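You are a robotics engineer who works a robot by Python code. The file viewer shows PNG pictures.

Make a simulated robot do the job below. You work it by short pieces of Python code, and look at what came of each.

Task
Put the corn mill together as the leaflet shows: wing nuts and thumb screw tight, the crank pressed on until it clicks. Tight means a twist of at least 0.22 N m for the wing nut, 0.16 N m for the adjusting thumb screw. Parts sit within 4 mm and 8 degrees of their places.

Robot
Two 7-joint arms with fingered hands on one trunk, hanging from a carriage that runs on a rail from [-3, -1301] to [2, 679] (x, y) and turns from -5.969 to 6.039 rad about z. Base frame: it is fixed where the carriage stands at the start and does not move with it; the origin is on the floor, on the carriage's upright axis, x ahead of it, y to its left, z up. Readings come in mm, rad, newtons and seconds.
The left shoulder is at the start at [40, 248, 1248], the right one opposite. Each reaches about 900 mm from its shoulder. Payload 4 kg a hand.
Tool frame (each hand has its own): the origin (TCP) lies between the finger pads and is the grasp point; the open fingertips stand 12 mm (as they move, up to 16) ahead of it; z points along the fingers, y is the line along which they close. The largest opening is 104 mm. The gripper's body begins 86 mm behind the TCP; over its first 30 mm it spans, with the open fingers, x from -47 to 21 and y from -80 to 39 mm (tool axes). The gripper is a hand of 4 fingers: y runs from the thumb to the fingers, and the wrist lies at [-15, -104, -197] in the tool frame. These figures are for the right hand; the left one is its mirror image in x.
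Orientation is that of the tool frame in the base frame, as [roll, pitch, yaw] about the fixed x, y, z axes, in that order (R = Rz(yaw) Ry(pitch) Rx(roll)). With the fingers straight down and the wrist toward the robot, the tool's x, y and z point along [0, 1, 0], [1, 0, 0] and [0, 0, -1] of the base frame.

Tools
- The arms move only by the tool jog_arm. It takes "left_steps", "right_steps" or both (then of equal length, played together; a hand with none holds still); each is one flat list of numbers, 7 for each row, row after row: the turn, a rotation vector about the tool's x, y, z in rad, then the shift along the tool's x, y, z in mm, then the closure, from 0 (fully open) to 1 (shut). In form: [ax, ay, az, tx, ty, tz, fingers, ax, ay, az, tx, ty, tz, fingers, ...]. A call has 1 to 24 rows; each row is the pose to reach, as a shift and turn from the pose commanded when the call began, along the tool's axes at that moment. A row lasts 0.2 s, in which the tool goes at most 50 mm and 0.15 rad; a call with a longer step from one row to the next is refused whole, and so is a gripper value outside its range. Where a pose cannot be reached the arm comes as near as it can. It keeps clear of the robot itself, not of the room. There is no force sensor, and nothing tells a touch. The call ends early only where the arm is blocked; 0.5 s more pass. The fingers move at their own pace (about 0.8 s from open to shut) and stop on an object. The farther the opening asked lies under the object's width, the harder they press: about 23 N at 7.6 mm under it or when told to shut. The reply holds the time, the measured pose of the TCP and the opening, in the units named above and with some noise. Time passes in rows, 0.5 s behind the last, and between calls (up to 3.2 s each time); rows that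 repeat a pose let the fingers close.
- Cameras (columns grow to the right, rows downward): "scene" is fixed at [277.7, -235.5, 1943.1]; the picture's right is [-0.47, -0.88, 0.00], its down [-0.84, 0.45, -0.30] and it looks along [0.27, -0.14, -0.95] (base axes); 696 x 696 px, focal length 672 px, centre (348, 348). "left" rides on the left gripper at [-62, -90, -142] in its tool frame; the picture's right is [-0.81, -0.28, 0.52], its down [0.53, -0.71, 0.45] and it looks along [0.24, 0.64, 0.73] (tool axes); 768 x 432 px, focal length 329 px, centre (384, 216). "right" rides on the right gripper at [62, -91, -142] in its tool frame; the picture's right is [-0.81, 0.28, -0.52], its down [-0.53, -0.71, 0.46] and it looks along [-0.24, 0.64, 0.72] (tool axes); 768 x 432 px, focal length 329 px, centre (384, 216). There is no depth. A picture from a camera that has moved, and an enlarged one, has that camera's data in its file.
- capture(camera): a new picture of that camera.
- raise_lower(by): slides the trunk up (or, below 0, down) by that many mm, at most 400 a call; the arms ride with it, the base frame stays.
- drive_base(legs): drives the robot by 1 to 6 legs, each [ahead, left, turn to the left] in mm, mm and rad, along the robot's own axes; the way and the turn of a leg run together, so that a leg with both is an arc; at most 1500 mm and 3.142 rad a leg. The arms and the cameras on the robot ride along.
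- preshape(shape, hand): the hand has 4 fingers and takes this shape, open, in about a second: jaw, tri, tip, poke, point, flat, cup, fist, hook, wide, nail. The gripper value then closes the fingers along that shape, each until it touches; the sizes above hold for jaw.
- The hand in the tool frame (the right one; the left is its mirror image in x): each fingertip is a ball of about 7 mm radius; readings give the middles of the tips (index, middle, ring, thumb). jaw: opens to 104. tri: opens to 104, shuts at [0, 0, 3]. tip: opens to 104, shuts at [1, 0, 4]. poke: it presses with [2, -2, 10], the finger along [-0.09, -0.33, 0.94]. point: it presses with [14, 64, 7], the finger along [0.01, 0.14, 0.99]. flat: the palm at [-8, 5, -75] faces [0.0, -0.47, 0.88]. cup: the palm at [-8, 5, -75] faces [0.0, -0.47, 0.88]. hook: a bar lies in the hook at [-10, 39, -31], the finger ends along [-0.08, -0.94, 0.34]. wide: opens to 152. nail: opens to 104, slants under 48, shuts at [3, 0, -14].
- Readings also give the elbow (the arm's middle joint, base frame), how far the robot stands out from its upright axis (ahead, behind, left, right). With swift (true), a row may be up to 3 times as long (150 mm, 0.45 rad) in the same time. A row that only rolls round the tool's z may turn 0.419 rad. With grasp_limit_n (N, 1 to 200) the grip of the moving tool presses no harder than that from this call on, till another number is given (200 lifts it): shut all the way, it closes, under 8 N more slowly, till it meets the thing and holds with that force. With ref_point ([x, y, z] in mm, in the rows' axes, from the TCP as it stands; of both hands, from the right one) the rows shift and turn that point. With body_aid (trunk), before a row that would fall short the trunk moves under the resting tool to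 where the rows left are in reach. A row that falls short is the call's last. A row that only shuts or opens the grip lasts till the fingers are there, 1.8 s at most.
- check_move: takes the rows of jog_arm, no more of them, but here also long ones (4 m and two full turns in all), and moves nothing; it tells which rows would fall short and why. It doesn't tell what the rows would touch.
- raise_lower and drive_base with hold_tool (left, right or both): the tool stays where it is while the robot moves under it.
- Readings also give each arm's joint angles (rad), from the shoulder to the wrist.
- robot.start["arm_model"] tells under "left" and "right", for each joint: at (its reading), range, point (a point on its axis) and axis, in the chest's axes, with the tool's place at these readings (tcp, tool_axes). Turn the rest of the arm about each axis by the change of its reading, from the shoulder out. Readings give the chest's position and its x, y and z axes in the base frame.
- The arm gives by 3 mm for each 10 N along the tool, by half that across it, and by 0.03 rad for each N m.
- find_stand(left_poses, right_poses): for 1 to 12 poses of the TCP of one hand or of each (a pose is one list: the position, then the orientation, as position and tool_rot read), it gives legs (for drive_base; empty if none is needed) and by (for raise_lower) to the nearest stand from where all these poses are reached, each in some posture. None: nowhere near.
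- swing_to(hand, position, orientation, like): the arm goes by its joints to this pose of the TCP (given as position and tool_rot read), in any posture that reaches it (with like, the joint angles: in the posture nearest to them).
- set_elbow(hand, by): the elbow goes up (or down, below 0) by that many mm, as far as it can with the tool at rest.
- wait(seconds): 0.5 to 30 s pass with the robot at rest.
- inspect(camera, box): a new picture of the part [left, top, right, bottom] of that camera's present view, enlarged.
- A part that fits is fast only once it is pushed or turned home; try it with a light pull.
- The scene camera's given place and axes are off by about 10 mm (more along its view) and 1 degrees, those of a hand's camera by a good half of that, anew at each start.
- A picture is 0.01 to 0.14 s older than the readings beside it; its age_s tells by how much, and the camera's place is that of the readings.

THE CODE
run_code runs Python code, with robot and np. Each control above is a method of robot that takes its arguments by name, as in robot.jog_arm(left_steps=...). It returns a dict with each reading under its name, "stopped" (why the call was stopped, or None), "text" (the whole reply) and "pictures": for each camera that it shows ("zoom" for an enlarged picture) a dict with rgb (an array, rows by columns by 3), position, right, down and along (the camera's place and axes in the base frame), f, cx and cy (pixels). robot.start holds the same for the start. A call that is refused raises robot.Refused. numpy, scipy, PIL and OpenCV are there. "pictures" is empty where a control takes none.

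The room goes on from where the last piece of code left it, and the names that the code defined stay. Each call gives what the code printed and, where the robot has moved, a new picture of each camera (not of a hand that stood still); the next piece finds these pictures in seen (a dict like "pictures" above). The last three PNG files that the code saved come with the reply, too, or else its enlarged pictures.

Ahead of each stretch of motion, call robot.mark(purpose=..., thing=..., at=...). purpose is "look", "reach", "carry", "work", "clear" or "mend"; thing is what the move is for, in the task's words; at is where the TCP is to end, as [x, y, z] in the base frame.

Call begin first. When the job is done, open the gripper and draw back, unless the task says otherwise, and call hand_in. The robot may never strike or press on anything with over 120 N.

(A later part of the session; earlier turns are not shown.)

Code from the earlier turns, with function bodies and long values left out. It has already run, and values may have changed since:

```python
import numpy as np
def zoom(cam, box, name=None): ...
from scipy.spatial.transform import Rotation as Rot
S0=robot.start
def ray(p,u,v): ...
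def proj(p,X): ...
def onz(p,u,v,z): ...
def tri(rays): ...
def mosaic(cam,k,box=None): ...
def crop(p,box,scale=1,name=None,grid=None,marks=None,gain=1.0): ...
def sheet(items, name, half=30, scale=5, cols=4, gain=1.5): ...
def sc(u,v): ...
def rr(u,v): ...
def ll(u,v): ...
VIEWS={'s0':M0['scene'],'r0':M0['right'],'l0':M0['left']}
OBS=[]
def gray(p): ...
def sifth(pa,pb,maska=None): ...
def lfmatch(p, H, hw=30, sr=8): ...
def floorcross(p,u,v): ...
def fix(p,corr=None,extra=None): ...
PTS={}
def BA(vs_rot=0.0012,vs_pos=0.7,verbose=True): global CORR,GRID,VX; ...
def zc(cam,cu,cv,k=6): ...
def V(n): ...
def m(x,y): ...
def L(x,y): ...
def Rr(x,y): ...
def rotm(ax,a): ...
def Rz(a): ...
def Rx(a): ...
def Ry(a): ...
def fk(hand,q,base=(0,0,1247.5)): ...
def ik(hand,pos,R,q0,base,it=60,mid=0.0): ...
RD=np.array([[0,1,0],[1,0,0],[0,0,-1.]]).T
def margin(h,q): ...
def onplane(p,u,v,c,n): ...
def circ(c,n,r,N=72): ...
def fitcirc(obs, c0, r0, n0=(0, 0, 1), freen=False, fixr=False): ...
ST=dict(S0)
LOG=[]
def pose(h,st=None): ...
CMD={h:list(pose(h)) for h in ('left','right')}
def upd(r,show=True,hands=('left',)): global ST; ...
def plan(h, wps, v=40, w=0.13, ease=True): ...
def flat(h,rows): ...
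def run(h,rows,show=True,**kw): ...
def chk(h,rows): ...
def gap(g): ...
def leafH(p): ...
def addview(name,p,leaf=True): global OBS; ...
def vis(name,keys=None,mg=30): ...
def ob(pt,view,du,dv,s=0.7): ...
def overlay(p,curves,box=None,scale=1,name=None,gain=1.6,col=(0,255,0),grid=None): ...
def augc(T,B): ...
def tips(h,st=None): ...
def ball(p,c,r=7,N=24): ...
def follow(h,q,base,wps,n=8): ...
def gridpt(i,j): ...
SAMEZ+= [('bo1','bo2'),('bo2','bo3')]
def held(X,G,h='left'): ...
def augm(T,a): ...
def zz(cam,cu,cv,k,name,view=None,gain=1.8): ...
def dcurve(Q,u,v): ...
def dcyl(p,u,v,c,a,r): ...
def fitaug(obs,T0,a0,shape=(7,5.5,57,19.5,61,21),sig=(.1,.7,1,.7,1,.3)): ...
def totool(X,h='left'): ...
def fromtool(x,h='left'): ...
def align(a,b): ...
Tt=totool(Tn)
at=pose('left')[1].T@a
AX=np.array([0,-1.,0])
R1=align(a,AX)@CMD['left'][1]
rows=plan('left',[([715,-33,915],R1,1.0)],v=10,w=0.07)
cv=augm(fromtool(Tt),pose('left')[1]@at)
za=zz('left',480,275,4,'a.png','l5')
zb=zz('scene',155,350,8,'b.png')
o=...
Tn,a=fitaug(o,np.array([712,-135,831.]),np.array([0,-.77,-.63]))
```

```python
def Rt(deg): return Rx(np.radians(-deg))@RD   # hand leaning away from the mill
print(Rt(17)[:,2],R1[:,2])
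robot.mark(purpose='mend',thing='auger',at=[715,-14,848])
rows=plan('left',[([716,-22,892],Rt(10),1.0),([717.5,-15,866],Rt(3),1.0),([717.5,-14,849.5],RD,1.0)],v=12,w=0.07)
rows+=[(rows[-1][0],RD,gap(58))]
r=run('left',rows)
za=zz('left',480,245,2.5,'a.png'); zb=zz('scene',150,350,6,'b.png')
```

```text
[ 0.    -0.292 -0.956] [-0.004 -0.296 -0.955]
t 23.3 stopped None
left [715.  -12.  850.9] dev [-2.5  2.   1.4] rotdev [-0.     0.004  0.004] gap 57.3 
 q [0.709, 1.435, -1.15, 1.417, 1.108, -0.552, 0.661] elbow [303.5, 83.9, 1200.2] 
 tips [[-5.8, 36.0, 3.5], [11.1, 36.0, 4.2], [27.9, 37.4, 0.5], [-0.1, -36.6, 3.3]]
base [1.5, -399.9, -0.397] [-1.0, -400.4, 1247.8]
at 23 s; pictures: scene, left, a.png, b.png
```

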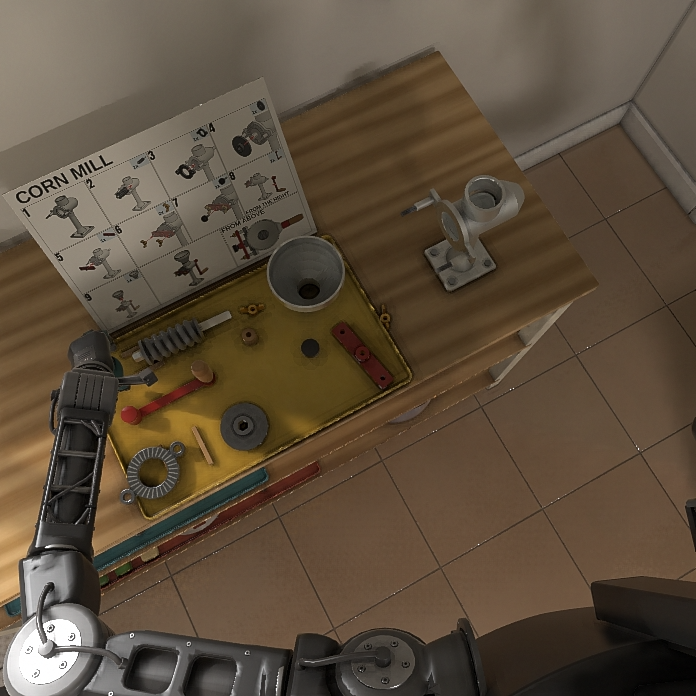

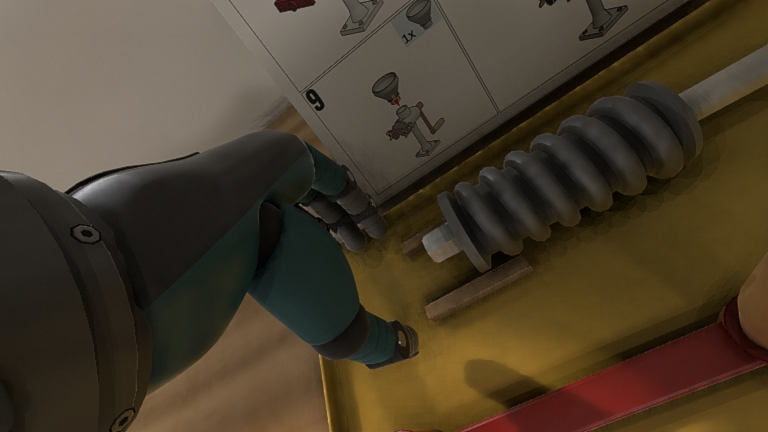

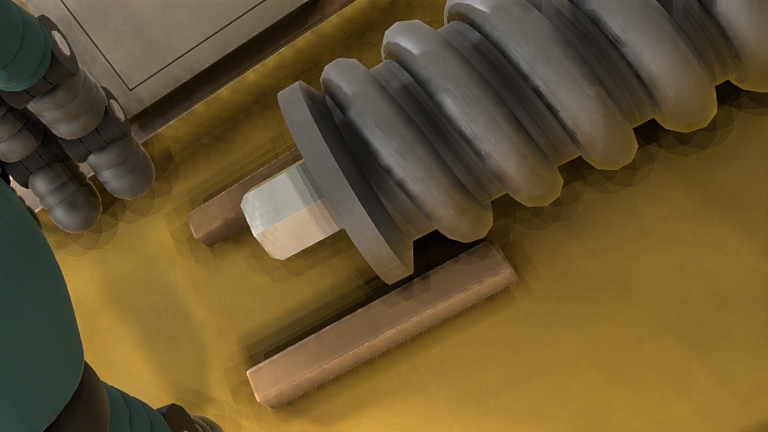

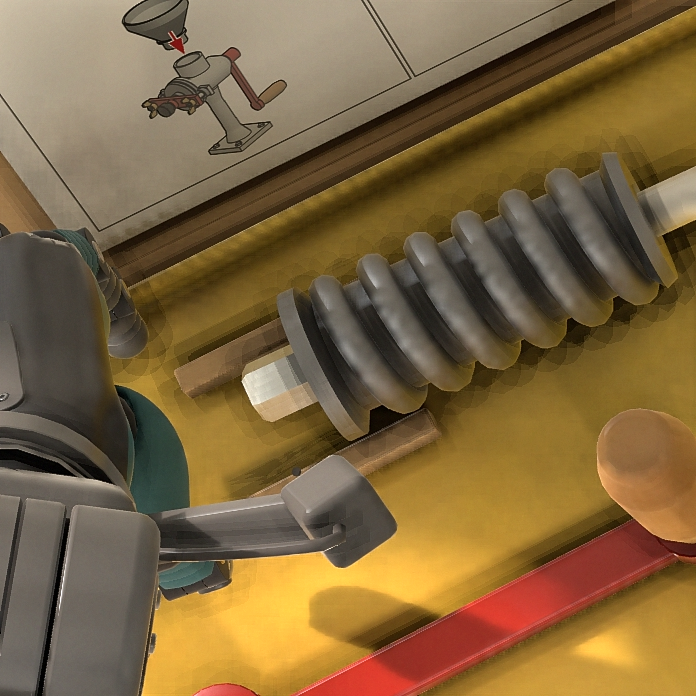

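```python
addview('l6',mosaic('left',2,[384,0,768,432])); s=BA(verbose=False); l6=V('l6'); print(VX['l6'])
zb=zz('scene',185,335,6,'b.png')
s0=V('s0')
T=onz(fix(seen['scene']|{'cam':'scene'}),230,314.5,848); B=onz(fix(seen['scene']|{'cam':'scene'}),134.5,358.3,848); print(T,B,np.linalg.norm(T-B)); a=(T-B)/np.linalg.norm(T-B)
overlay(l6,augm(T,a),box=[0,50,768,600],scale=1.3,name='a.png',gain=1.8)
_=overlay(zb,augm(T,a),box=[0,100,696,600],scale=1.5,name='b.png',gain=1.8)
```

```text
l6 leaflet pts 0
[ 0. -0. -0.  0. -0.  0.]
[ 711.13  -221.611  848.   ] [717.633 -43.679 848.   ] 178.05130082870912
a.png box [0, 50, 768, 600] scale 1.3
b.png box [0, 100, 696, 600] scale 1.5
at 23 s; pictures: a.png, b.png
```

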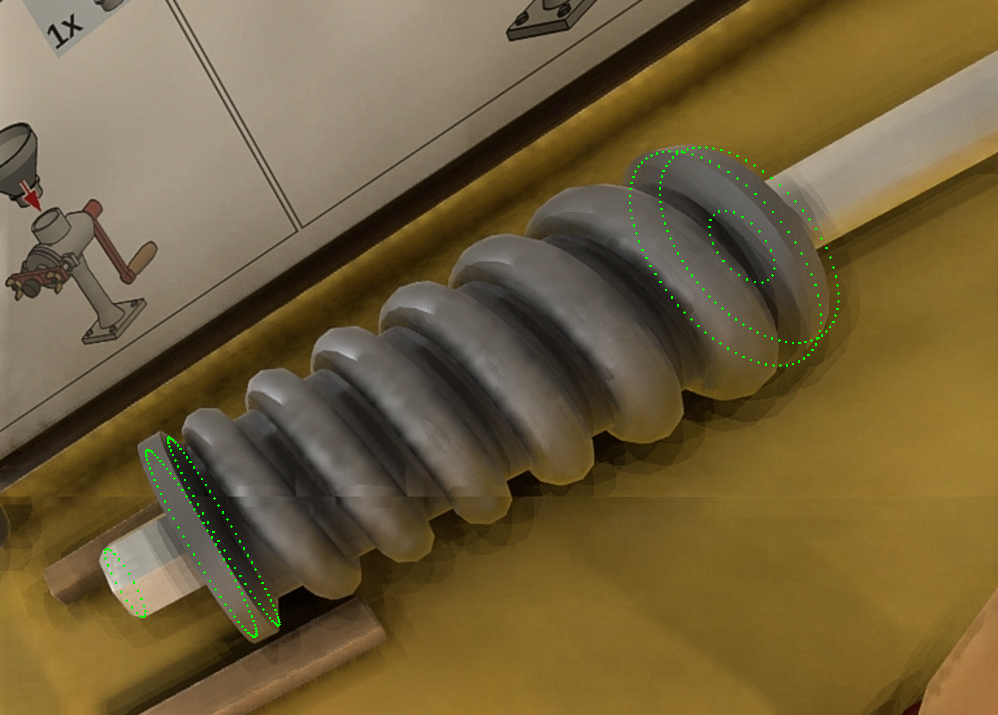

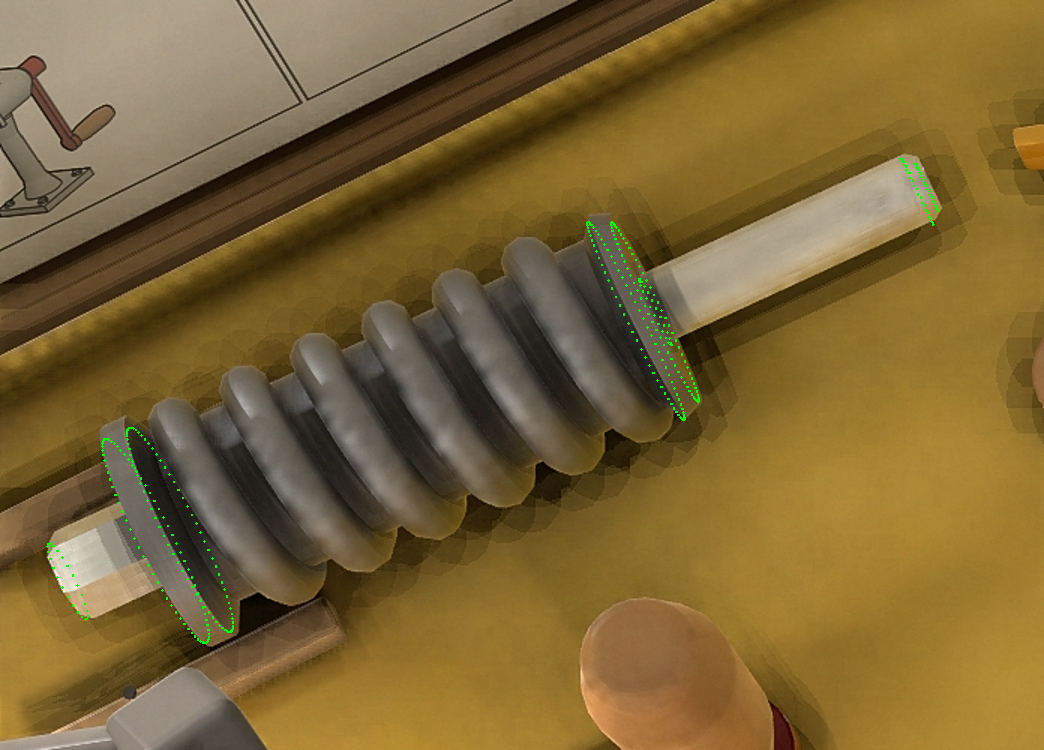

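```python
Rg=Rz(np.radians(-2.1))@RD
robot.mark(purpose='mend',thing='auger',at=[715.5,-115,848.5])
rows=plan('left',[([719.5,-50,851],Rg,gap(63)),([718.2,-115.5,848.5],Rg,gap(60))],v=30)
rows+=[(rows[-1][0],Rg,1.0)]
r=run('left',rows)
GA=pose('left'); pa0=fix(mosaic('left',2,[300,100,684,316]))
overlay(pa0,augm(T,a),box=[0,0,768,432],scale=1.3,name='a.png',gain=2)
robot.mark(purpose='carry',thing='auger',at=[616,-450,1007])
r=run('left',plan('left',[([718.2,-115.5,875],Rg,1.0)],v=10))
pa1=fix(mosaic('left',2,[300,100,684,316]))
_=overlay(pa1,[held(c,GA) for c in augm(T,a)],box=[0,0,768,432],scale=1.3,name='b.png',gain=2)
```

```text
t 26.4 stopped None
left [ 717.5 -113.8  850. ] dev [-0.7  1.7  1.5] rotdev [-0.001  0.006 -0.   ] gap 33.7 
 q [0.782, 1.309, -1.164, 1.522, 0.876, -0.707, 0.873] elbow [327.6, 62.1, 1178.1] 
 tips [[-4.9, 20.8, 4.4], [10.3, 22.0, 4.3], [26.8, 20.9, 1.1], [-0.2, -33.6, 3.4]]
base [1.5, -399.9, -0.397] [-0.4, -401.4, 1249.1]
a.png box [0, 0, 768, 432] scale 1.3
t 28.3 stopped None
left [ 717.1 -116.9  876.8] dev [-1.1 -1.4  1.8] rotdev [0.001 0.004 0.003] gap 31.8 
 q [0.805, 1.342, -1.14, 1.569, 0.908, -0.757, 0.855] elbow [323.9, 66.4, 1190.0] 
 tips [[-6.1, 21.9, 4.0], [10.3, 22.0, 4.3], [26.8, 20.9, 1.1], [-1.6, -33.9, 3.7]]
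base [1.5, -399.9, -0.397] [-0.9, -401.6, 1249.1]
b.png box [0, 0, 768, 432] scale 1.3
at 28 s; pictures: scene, left, a.png, b.png
```

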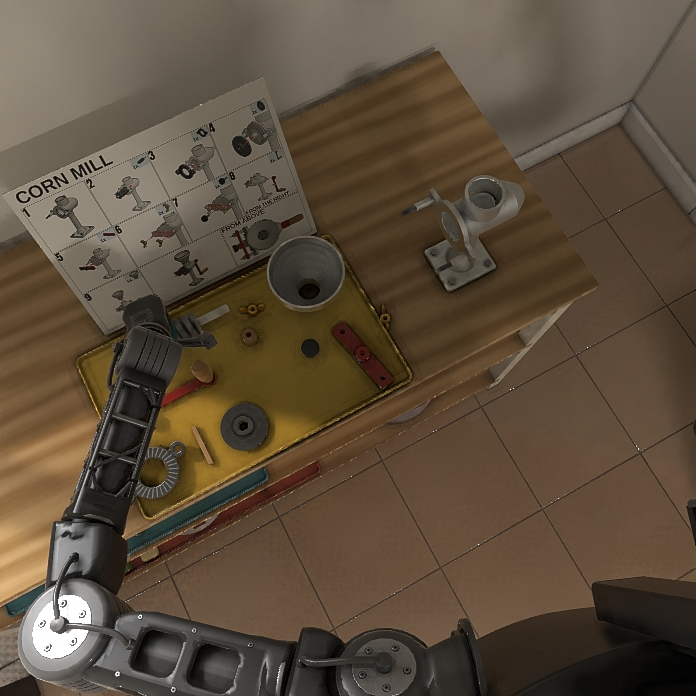

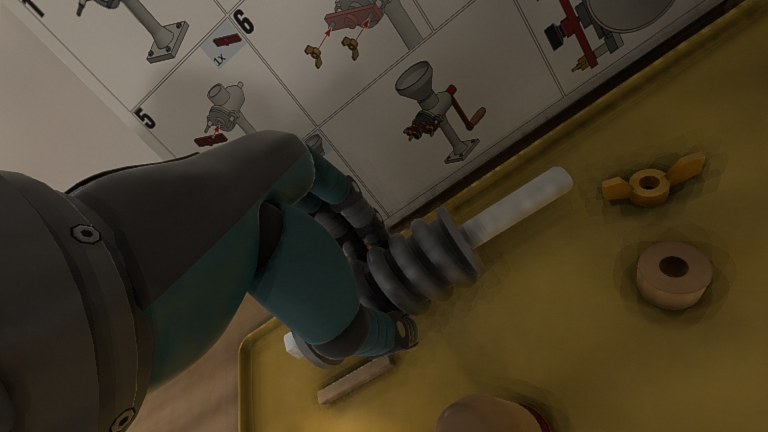

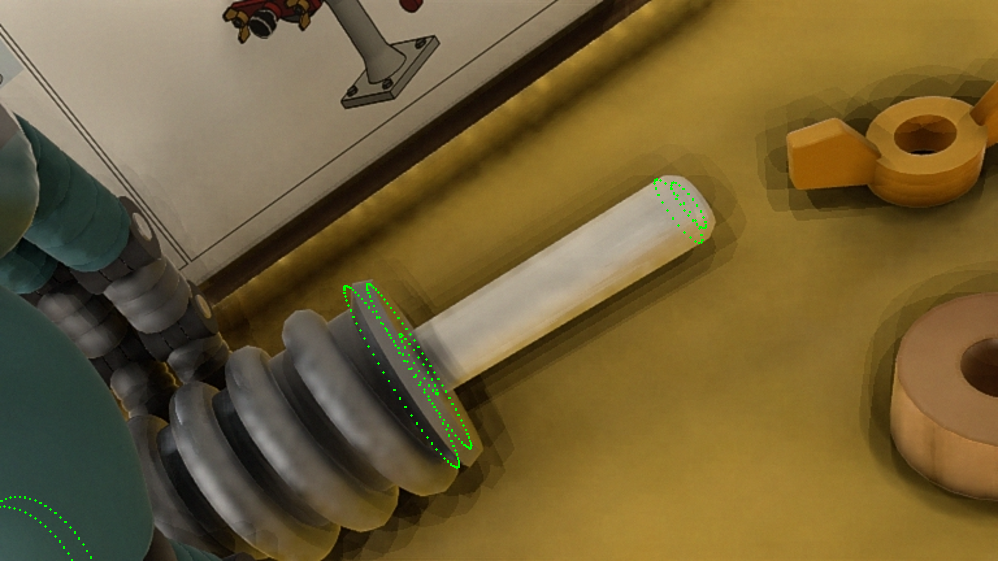

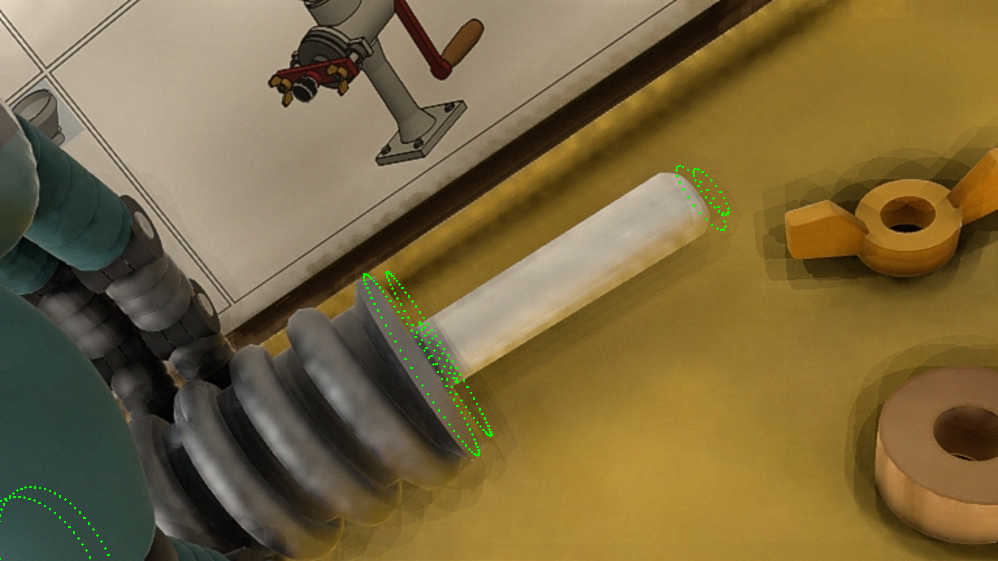

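```python
def camtool(p,st,h='left'):
    t,R=pose(h,st); C=np.c_[p['right'],p['down'],p['along']]
    return R.T@(p['position']-t),R.T@C
LOGt={round(l['time'],1):l for l in LOG}; LOGt[0.0]=S0; print(list(LOGt))
prs=[('l0',0.0),('l1',2.3),('l2',14.3),('l4',18.7),('l5',21.0),('l6',23.3)]
Cs=[];Ts=[]
for n,t in prs:
    a_,b_=camtool(VIEWS[n],LOGt[t]); print(n,a_,Rot.from_matrix(b_).as_rotvec(),VIEWS[n]['position']); Cs.append(b_);Ts.append(a_)
for p,t in [(pa0,26.4),(pa1,28.3)]:
    p=p['all'][0]; a_,b_=camtool(p,LOGt[t]); print(a_,Rot.from_matrix(b_).as_rotvec(),p['position']); Cs.append(b_);Ts.append(a_)
print(np.mean(Ts,0),np.std(Ts,0))
for n,t in [('r0',0.0),('r1',14.3)]:
    a_,b_=camtool(VIEWS[n],LOGt[t],'right'); print(n,a_,Rot.from_matrix(b_).as_rotvec())
for l in LOG: print(l['time'],l['right_position'],l['right_tool_rot'],l['chest position'])
```

```text
[2.3, 14.3, 15.6, 17.5, 18.7, 21.0, 23.3, 26.4, 28.3, 0.0]
l0 [ -63.215  -91.134 -142.583] [-0.585 -0.841 -2.486] [ 476.6 -120.1 1430.1]
l1 [ -61.614  -89.422 -143.007] [-0.583 -0.841 -2.488] [ 613.3  -91.  1119.3]
l2 [ -60.919  -92.639 -142.46 ] [-0.582 -0.842 -2.487] [ 610.   -89.7 1118. ]
l4 [ -63.041  -90.25  -141.698] [-0.579 -0.841 -2.486] [ 625.1  -93.8 1035.3]
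l5 [ -63.079  -88.904 -141.815] [-0.584 -0.839 -2.486] [ 622.   -47.9 1068.5]
l6 [ -61.225  -89.765 -140.778] [-0.583 -0.845 -2.488] [626.  -73.6 992. ]
[ -64.37   -90.089 -141.234] [-0.584 -0.843 -2.485] [ 625.9 -174.7  991.8]
[ -59.72   -90.139 -142.037] [-0.581 -0.84  -2.487] [ 625.5 -173.7 1019.1]
[ -62.148  -90.293 -141.952] [1.427 1.075 0.685]
r0 [  62.527  -91.249 -141.08 ] [-0.58   0.846  2.488]
r1 [  62.196  -90.415 -142.054] [-0.581  0.843  2.486]
2.3 [400.3, -366.3, 1195.9] [-3.14, 0.002, 1.572] [1.0, -0.2, 1247.4]
14.3 [228.5, -892.0, 1195.1] [3.141, 0.0, 1.178] [-1.0, -400.4, 1247.8]
15.6 [228.5, -892.2, 1195.2] [3.141, 0.0, 1.178] [-1.0, -400.5, 1247.8]
17.5 [228.3, -892.2, 1195.1] [3.141, 0.0, 1.178] [-1.2, -400.5, 1247.8]
18.7 [227.7, -891.7, 1196.5] [3.141, 0.0, 1.178] [-1.5, -400.7, 1247.7]
21.0 [227.9, -891.6, 1196.4] [3.141, 0.0, 1.178] [-1.4, -400.6, 1247.8]
23.3 [228.4, -891.8, 1195.1] [3.141, 0.0, 1.178] [-1.0, -400.4, 1247.8]
26.4 [228.5, -891.7, 1195.1] [3.141, 0.0, 1.178] [-0.4, -401.4, 1249.1]
28.3 [228.0, -892.0, 1195.1] [3.141, 0.0, 1.178] [-0.9, -401.6, 1249.1]
at 28 s; pictures: none, as the robot has not moved
```

```python
RCT={'left':Rot.from_rotvec([-0.5825,-0.8415,-2.4865]).as_matrix(),'right':Rot.from_rotvec([-0.5815,0.8425,2.4865]).as_matrix()}
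TCT={'left':np.array([-62.2,-90.5,-142.]),'right':np.array([62.2,-90.6,-142.])}
def tcp_of(p,h='left'):
    C=np.c_[p['right'],p['down'],p['along']]; U,_,Vt=np.linalg.svd(C); R=U@Vt@RCT[h].T
    return p['position']-R@TCT[h],R
def tcp(h='left',show=True):
    t,R=tcp_of(robot.capture(camera=h)['pictures'][h],h)
    if show: print('tcp',t,'dev',t-CMD[h][0],'rotdev',Rot.from_matrix(R@CMD[h][1].T).as_rotvec())
    return t,R
tcp()
robot.mark(purpose='carry',thing='auger',at=[622,-455,1008])
rows=plan('left',[([712,-125,950],Rg,1),([682,-215,1000],Rg,1),([636,-370,1009],RD,1),([622,-452,1009],RD,1)],v=36)
print(len(rows),chk('left',rows))
r=run('left',rows); tcp()
addview('l7',mosaic('left',3,[256,0,768,432]),leaf=False)
crop(VIEWS['l7'],[0,0,1536,1296],0.7,'a.png',100,gain=1.8)
zb=zz('scene',430,230,6,'b.png')
```

```text
tcp [ 717.423 -114.518  876.725] dev [-0.777  0.982  1.725] rotdev [0.001 0.005 0.003]
13 every row is in reach
left fingertips at the last pose, as now bent (base frame): [[644.0, -457.0, 1005.0], [644.0, -440.0, 1005.0], [643.0, -424.0, 1008.0], [589.0, -452.0, 1006.0]]
t 31.4 stopped None
left [ 624.8 -451.7 1006. ] dev [ 2.8  0.3 -3. ] rotdev [0.002 0.001 0.002] gap 31.7 
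 q [1.127, 0.719, -1.15, 1.813, 0.641, -1.613, 1.314] elbow [429.4, -101.5, 1146.6] 
 tips [[-5.9, 21.4, 4.2], [10.3, 22.0, 4.3], [26.8, 20.9, 1.1], [-0.1, -33.2, 3.3]]
base [1.5, -399.9, -0.397] [-1.5, -400.0, 1249.2]
tcp [ 624.028 -452.214 1005.36 ] dev [ 2.028 -0.214 -3.64 ] rotdev [0.002 0.001 0.001]
at 31 s; pictures: scene, left, a.png, b.png
```

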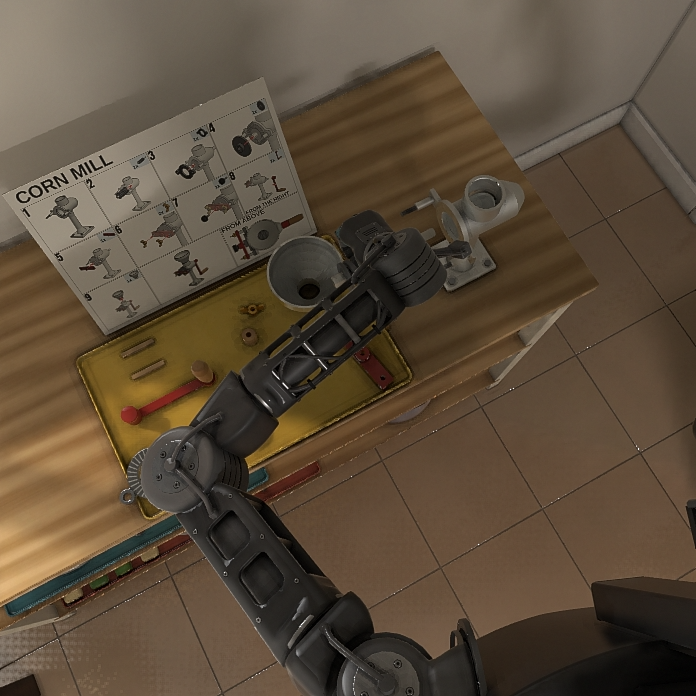

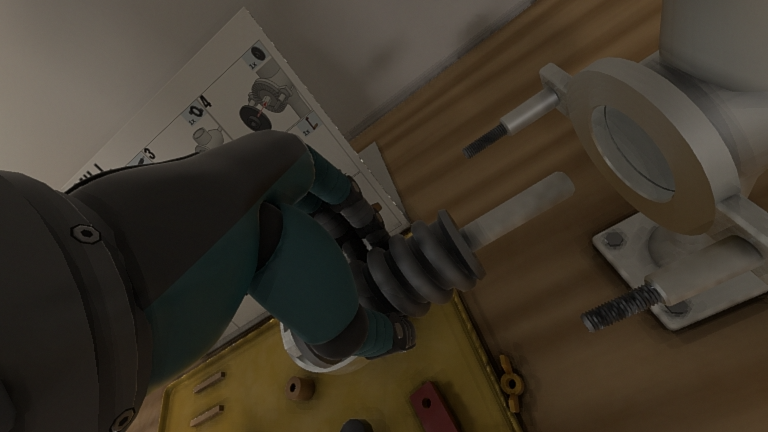

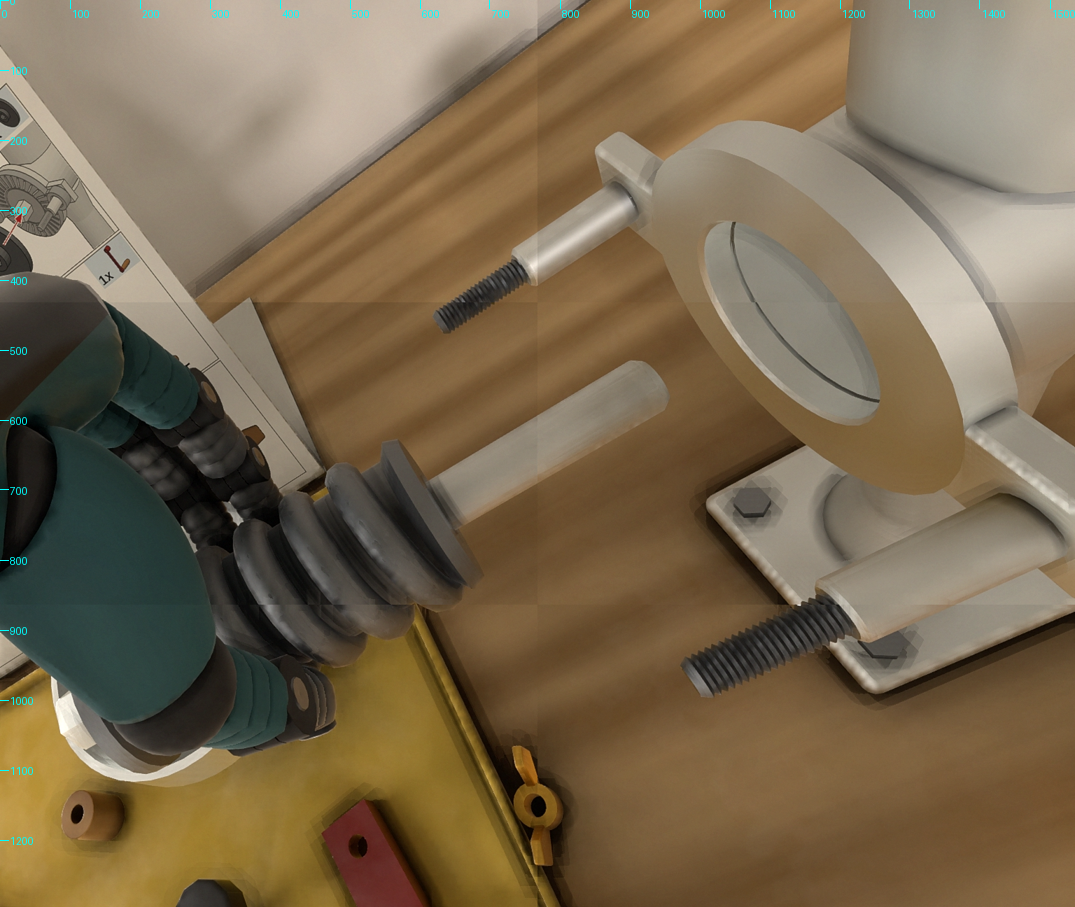

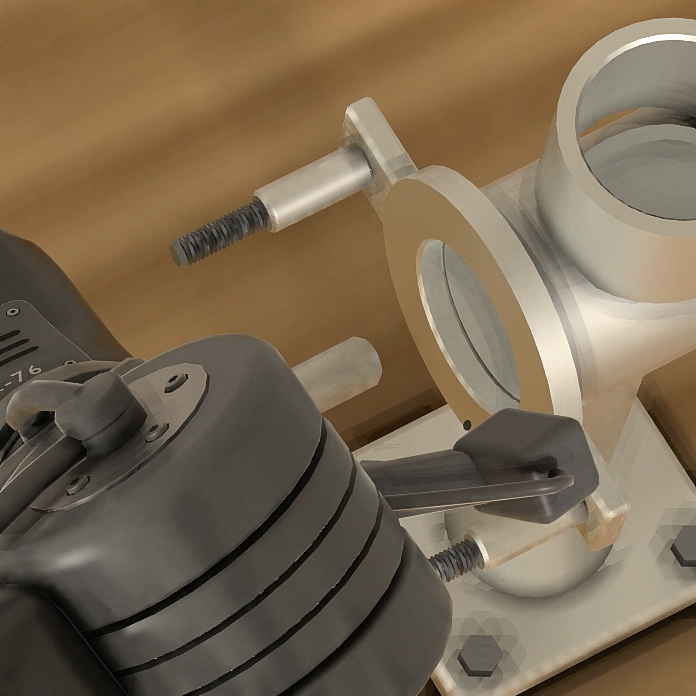

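```python
PTS['stF']=np.array([670,-529,1006.]);PTS['stN']=np.array([562,-529,1006.]);PTS['nut2']=np.array([580,-456,832.])
l7=V('l7'); s2=V('s2')
sheet(vis('l7',['bo1','barA','cyl','nut2','stF','stN'])+[('stF',s2,*m(79,399)),('stN',s2,*m(352,840)),('nut2',s2,*proj(s2,PTS['nut2'])[0])],'a.png',half=50,scale=3)
VIEWS['r0']; sheet(vis('r0',['nut2']),'b.png',half=50,scale=3)
```

```text
at 31 s; pictures: a.png, b.png
```

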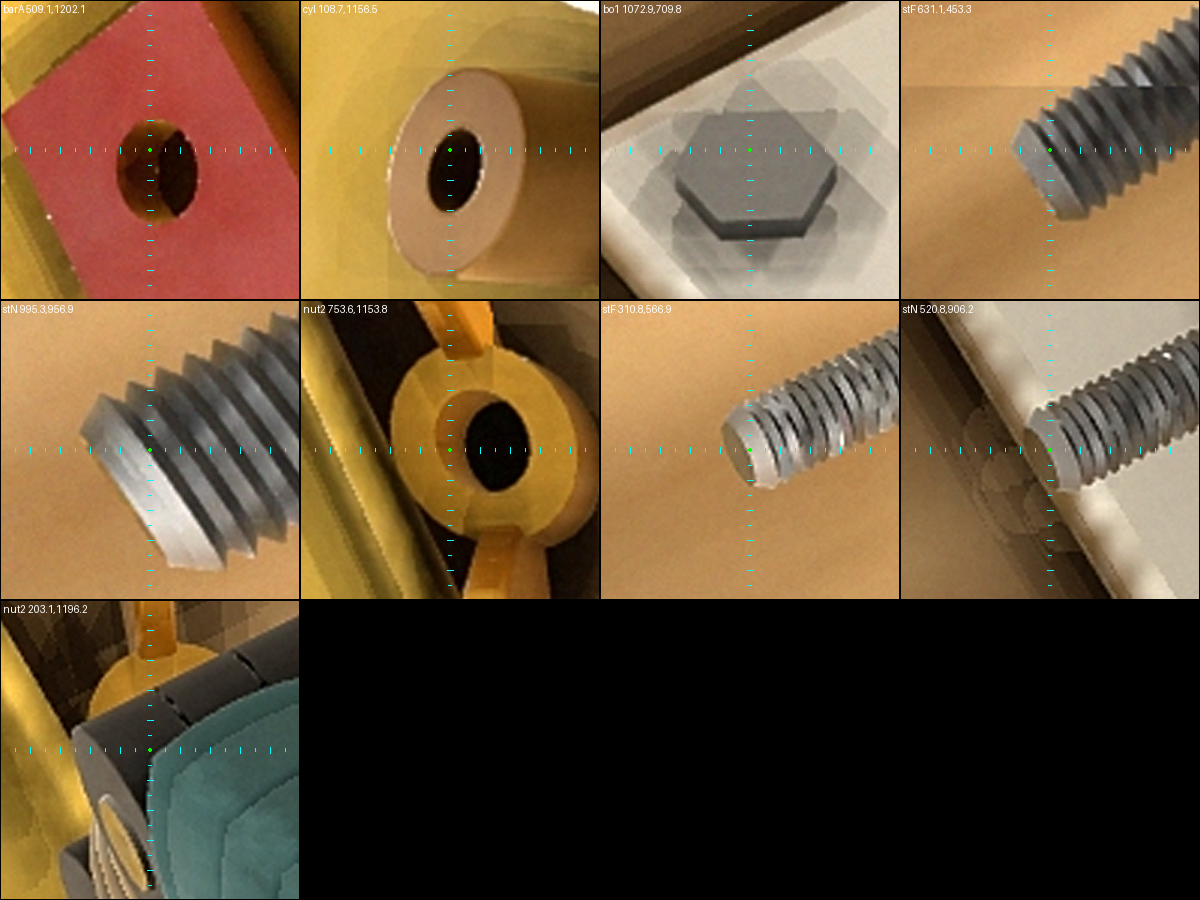

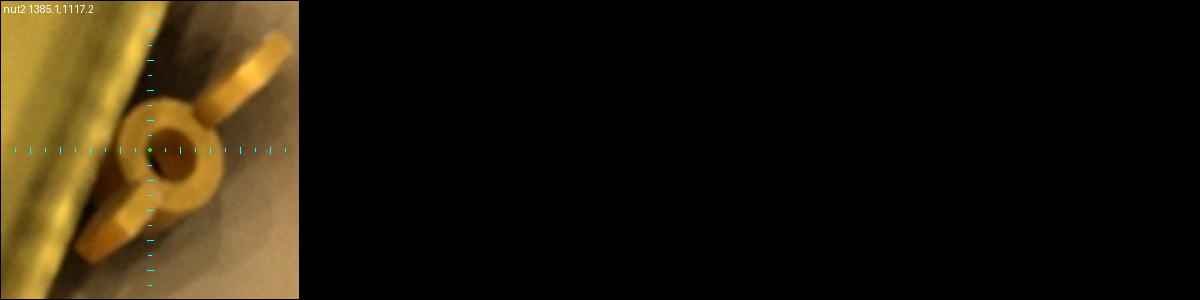

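```python
for k,d in dict(barA=(2.3,7),cyl=(1.7,6.7),bo1=(2,5.5),stF=(-5,11),stN=(-8.3,17.5),nut2=(10.7,-3.2)).items(): ob(k,'l7',*d)
u,v=m(79,399);OBS.append(('stF','s2',u-4,v+.7,.7)); u,v=m(352,840);OBS.append(('stN','s2',u-3.7,v+2,.7))
ob('nut2','r0',7.3,1.3)
SAMEZ.append(('stF','stN'))
s=BA(); 
for k,v in VX.items(): print(k,v[:3]*1000,v[3:])
print(np.linalg.norm(PTS['stF']-PTS['stN']))
```

```text
cost 13.765384214845716 grid [431.682 -77.646 333.246  -0.004]
scene [-1.482 -0.215  0.47 ] [ -5.728   1.26  -12.993] sd [0.089 0.068 0.094] [2.495 3.307 2.784]
left [-0.08  -0.685 -0.072] [ 1.951 -3.078 -9.21 ] sd [0.117 0.096 0.088] [2.399 2.797 2.425]
right [-0.438  0.176  0.091] [ 2.034  3.548 -3.845] sd [0.11  0.091 0.097] [2.267 2.799 2.58 ]
{'s0': 0.07, 'r0': 0.11, 'l0': 0.08, 's2': 0.18, 'l1': 0.09, 'l2': 0.04, 'r1': 0.19, 'l5': 0.08, 'l7': 0.16, 'floor': 0.21}
barA [ 593.098 -380.941  834.348] [3.272 2.069 1.99 ]
barB [ 487.177 -402.543  834.364] [3.24  2.02  2.012]
barC [ 540.186 -391.714  844.687] [3.34  2.059 2.769]
bo1 [ 646.487 -597.757  837.32 ] [3.554 2.094 1.892]
bo2 [ 582.549 -597.464  837.216] [3.49  2.072 1.899]
bo3 [ 582.135 -671.555  837.156] [3.542 2.107 1.924]
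cyl [ 661.257 -234.379  849.425] [3.248 2.143 1.992]
hexh [ 525.769 -156.315  842.835] [3.193 2.096 2.185]
hub [630.695   1.024 854.232] [3.218 2.236 2.149]
lfBL [792.021 -22.057 832.099] [3.323 2.32  2.18 ]
lug1 [543.305 -43.575 843.005] [3.183 2.166 2.177]
nut [ 705.27  -261.243  835.614] [3.281 2.151 2.01 ]
nut2 [ 580.284 -459.872  831.744] [3.302 2.056 2.098]
screw [ 584.988 -315.525  866.885] [3.256 2.074 2.125]
stF [ 668.612 -528.582 1006.595] [3.336 2.119 2.143]
stN [ 560.695 -528.14  1006.612] [3.279 2.065 2.156]
r0 [-0.287  0.103  0.282] [ 0.34  -0.117  0.005]
l0 [-0.55   0.172 -1.136] [-0.013  0.498  0.172]
l1 [-0.191  0.222  0.223] [0.471 0.405 0.004]
l2 [ 0.405 -0.21  -0.447] [-0.223 -0.587  0.097]
r1 [ 0.13  -0.035 -0.246] [-0.298  0.184 -0.043]
l4 [-0. -0.  0.] [-0.  0. -0.]
l5 [-0.432  0.05   0.205] [-0.059  0.302 -0.266]
l6 [ 0. -0.  0.] [-0. -0.  0.]
l7 [ 0.756 -0.456  1.116] [-0.117 -0.763 -0.087]
107.91793518102358
at 31 s; pictures: none, as the robot has not moved
```

```python
def mill():
    c=(PTS['stF']+PTS['stN'])/2; ex=(PTS['stF']-PTS['stN']); ex[2]=0; ex/=np.linalg.norm(ex); ax=np.array([ex[1],-ex[0],0]); return c,ex,ax
MC,MX,AX=mill(); print(MC,MX,AX)
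l7=V('l7'); s2=V('s2')
def D(x,y): return x/0.7,y/0.7
bore=[(l7,*D(*w)) for w in [(705,250),(725,221),(775,244),(840,305),(880,392),(855,425),(795,397),(730,325)]]+[(s2,*m(*w)) for w in [(388,410),(408,378),(455,418),(500,495),(523,585),(503,613),(455,570),(410,490)]]
print(fitcirc(bore,MC+AX*55,23,AX))
za=zz('left',515,230,4,'a.png','l7'); zb=zz('scene',425,235,12,'b.png')
```

```text
[ 614.653 -528.361 1006.604] [ 1.    -0.004  0.   ] [-0.004 -1.     0.   ]
(array([ 616.027, -586.238, 1002.162]), np.float64(24.990432469821787), array([-0.004, -1.   ,  0.   ]), np.float64(2.5447501294732624))
at 31 s; pictures: a.png, b.png
```

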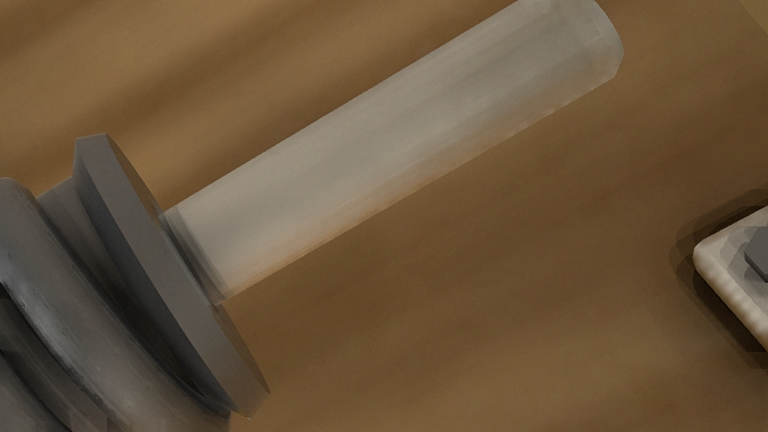

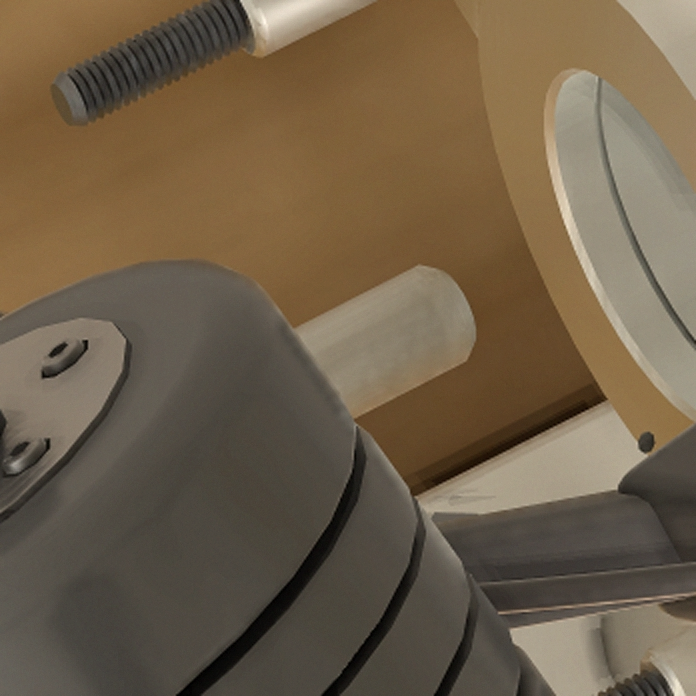

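```python
za=zz('left',520,222,4,'a.png','l7')
o=[(zb,'shaft',[(300,326),(418,267),(358,417),(468,360)]),(zb,'tip',[(445,273),(465,298),(476,330)])]
def millc(d=55.5,rb=24.3,ro=42): 
    F=MC+AX*d
    return [circ(F,AX,rb),circ(F,AX,ro),circ(F+AX*10,AX,ro)]
overlay(l7,millc(),name='b.png',gain=1.8); _=overlay(s2,millc(),name='c.png',gain=1.5)
```

```text
b.png box [889, 122, 1514, 750] scale 1.592
c.png box [472, 433, 759, 830] scale 2.524
at 31 s; pictures: a.png, b.png, c.png
```

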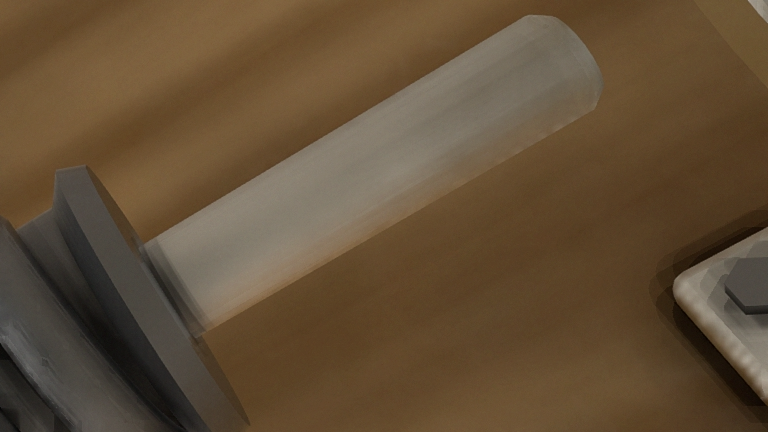

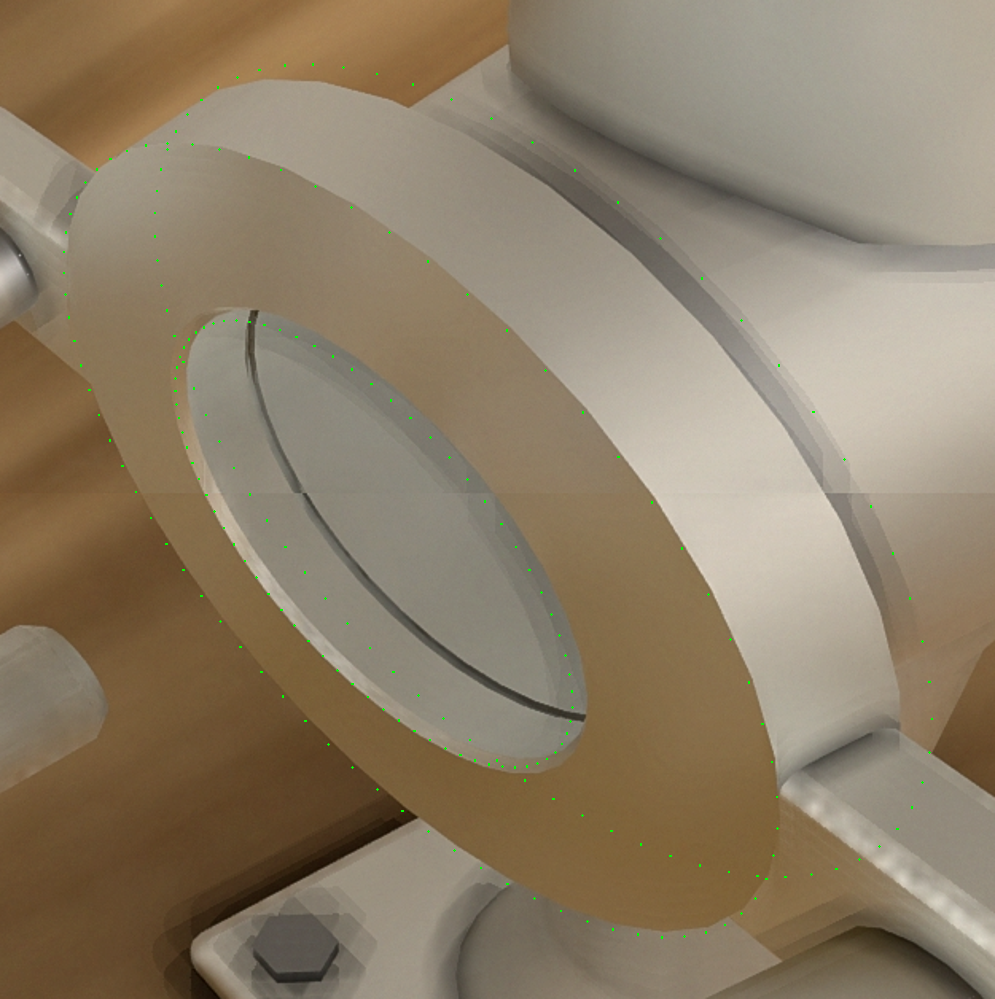

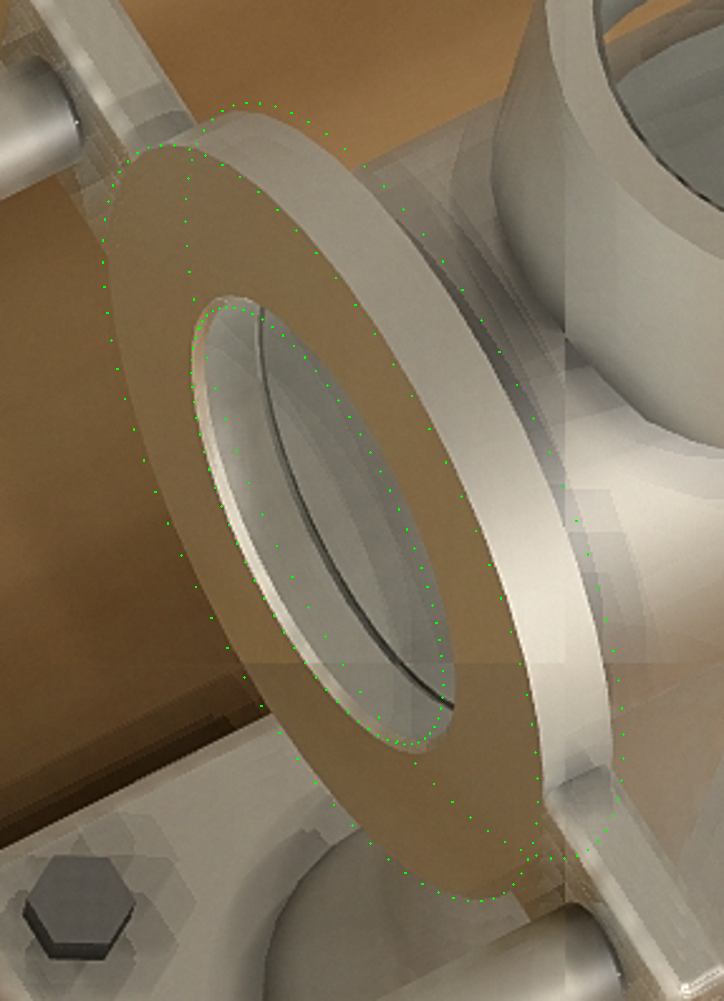

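```python
o=[(zb,'shaft',[(300,326),(418,267),(358,417),(468,360)]),(zb,'tip',[(445,273),(465,298),(476,330)]),
(za,'shaft',[(144,244),(340,127),(526,16),(205,333),(400,222),(595,108)]),(za,'tip',[(555,17),(585,45),(603,85)]),
(za,'front',[(86,166),(115,200),(144,244),(205,335),(248,425)]),(za,'back',[(55,170),(70,215),(110,290),(160,370),(205,428)])]
Tn,a=fitaug(o,np.array([617,-559,1004.]),AX,shape=(7,5.7,57,20.3,60.8,21.2))
t,R=tcp()
tp=t+np.array(ST['left_fingertips'])@R.T
print([np.linalg.norm(np.cross(q-Tn,a)) for q in tp],[Tn+a*((q-Tn)@a) for q in tp])
overlay(za,augm(Tn,a),box=[0,0,768,432],scale=1.3,name='a.png',gain=1.8)
_=overlay(l7,augm(Tn,a),name='b.png',gain=1.8)
```

```text
T [ 621.478 -560.459 1000.542] a [ 0.027 -0.998 -0.052] shape [ 6.895  5.473 56.221 20.656 62.645 21.298] rms 2.526685337484716 sd [0.305 0.298 0.634 0.005 0.008]
tcp [ 624.028 -452.214 1005.36 ] dev [ 2.028 -0.214 -3.64 ] rotdev [0.002 0.001 0.001]
[np.float64(27.126893072891203), np.float64(28.295571969882907), np.float64(27.2568030811026), np.float64(28.01512982476472)] [array([ 618.729, -459.045, 1005.811]), array([ 618.292, -442.919, 1006.649]), array([ 617.841, -426.286, 1007.513]), array([ 618.533, -451.813, 1006.187])]
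a.png box [0, 0, 768, 432] scale 1.3
b.png box [23, 475, 994, 1148] scale 1.029
at 31 s; pictures: a.png, b.png
```

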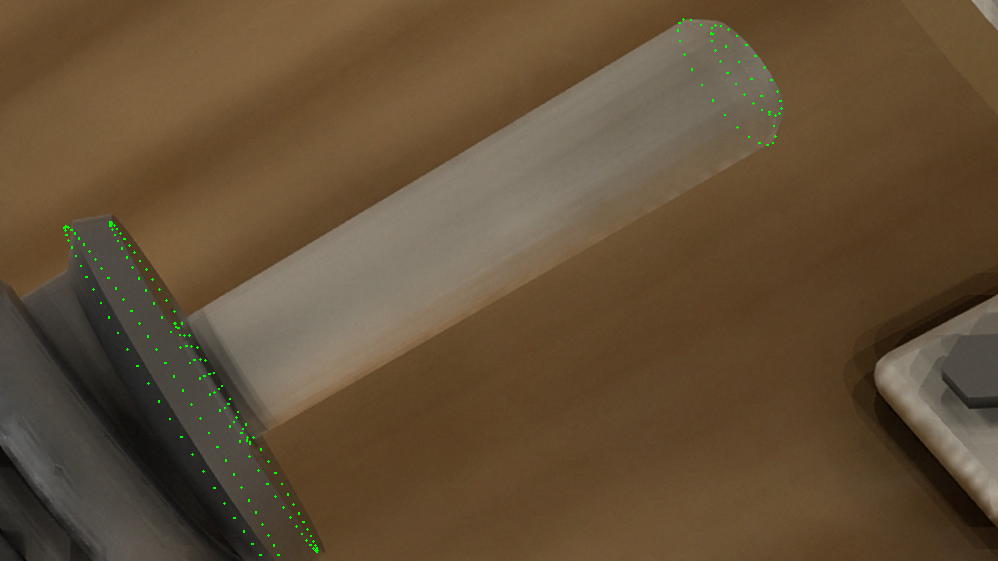

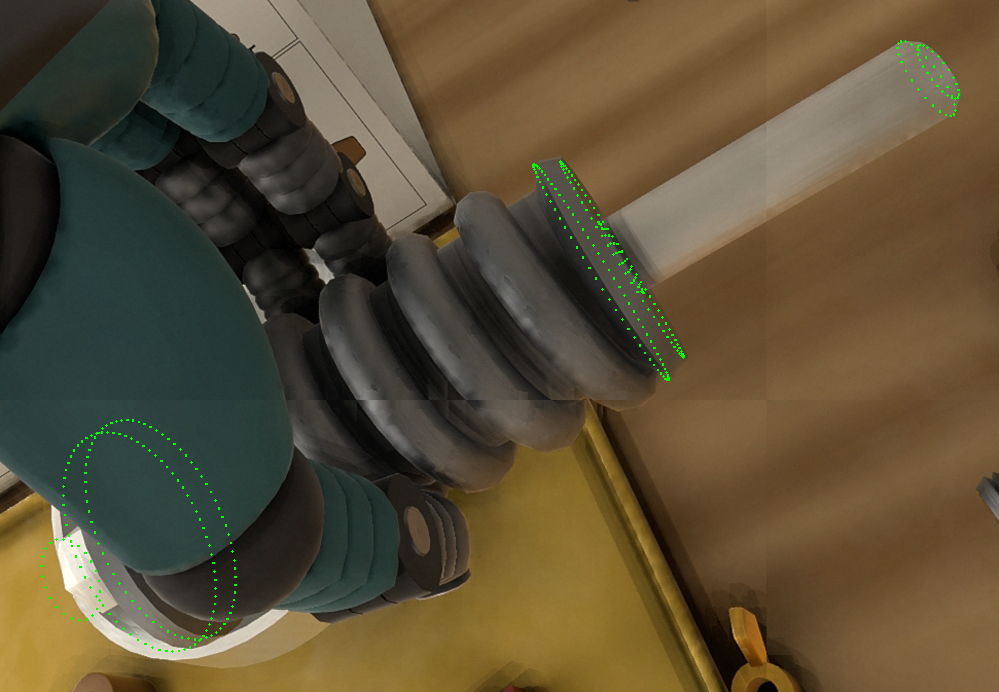

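```python
def servo(h,t,R,Xnow,Rrel,Xgoal):
    # rigid move of the held thing: rotate by Rrel, bring Xnow to Xgoal; returns the commanded pose
    tn=Xgoal+Rrel@(t-Xnow); return CMD[h][0]+(tn-t), Rrel@CMD[h][1]
FACE=MC+AX*56
Tt=R.T@(Tn-t); at=R.T@a
Rr_=align(a,AX)
p1,R1=servo('left',t,R,Tn,Rr_,FACE+AX*0); p2,_=servo('left',t,R,Tn,Rr_,FACE+AX*50); print(p1,p2)
robot.mark(purpose='carry',thing='auger',at=[620,-560,1007])
r=run('left',plan('left',[(p1,R1,1),(p2,R1,1)],v=18)); t,R=tcp()
Tn=t+R@Tt; a=R@at; print(Tn-FACE,a)
za=fix(zc('left',470,245,3))
overlay(za,augm(Tn,a)+millc(56,25.3)[:1],box=[0,0,768,432],scale=1.3,name='a.png',gain=2)
```

```text
[ 618.32  -475.93  1009.442] [ 618.116 -525.929 1009.442]
t 32.9 stopped None
left [ 618.4 -523.3 1007.6] dev [ 0.284  2.629 -1.842] rotdev [0.006 0.002 0.002] gap 31.7 
 q [1.162, 0.545, -1.171, 1.689, 0.613, -1.6, 1.344] elbow [440.4, -160.6, 1139.9] 
 tips [[-5.9, 21.4, 4.2], [10.3, 22.0, 4.3], [26.8, 20.9, 1.1], [-0.1, -33.2, 3.3]]
base [1.5, -399.9, -0.397] [-1.5, -399.9, 1248.7]
tcp [ 618.148 -524.166 1008.038] dev [ 0.032  1.763 -1.404] rotdev [0.004 0.002 0.004]
[ -1.92  -48.039   2.02 ] [-0.002 -1.    -0.002]
a.png box [0, 0, 768, 432] scale 1.3
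at 33 s; pictures: scene, left, a.png
```

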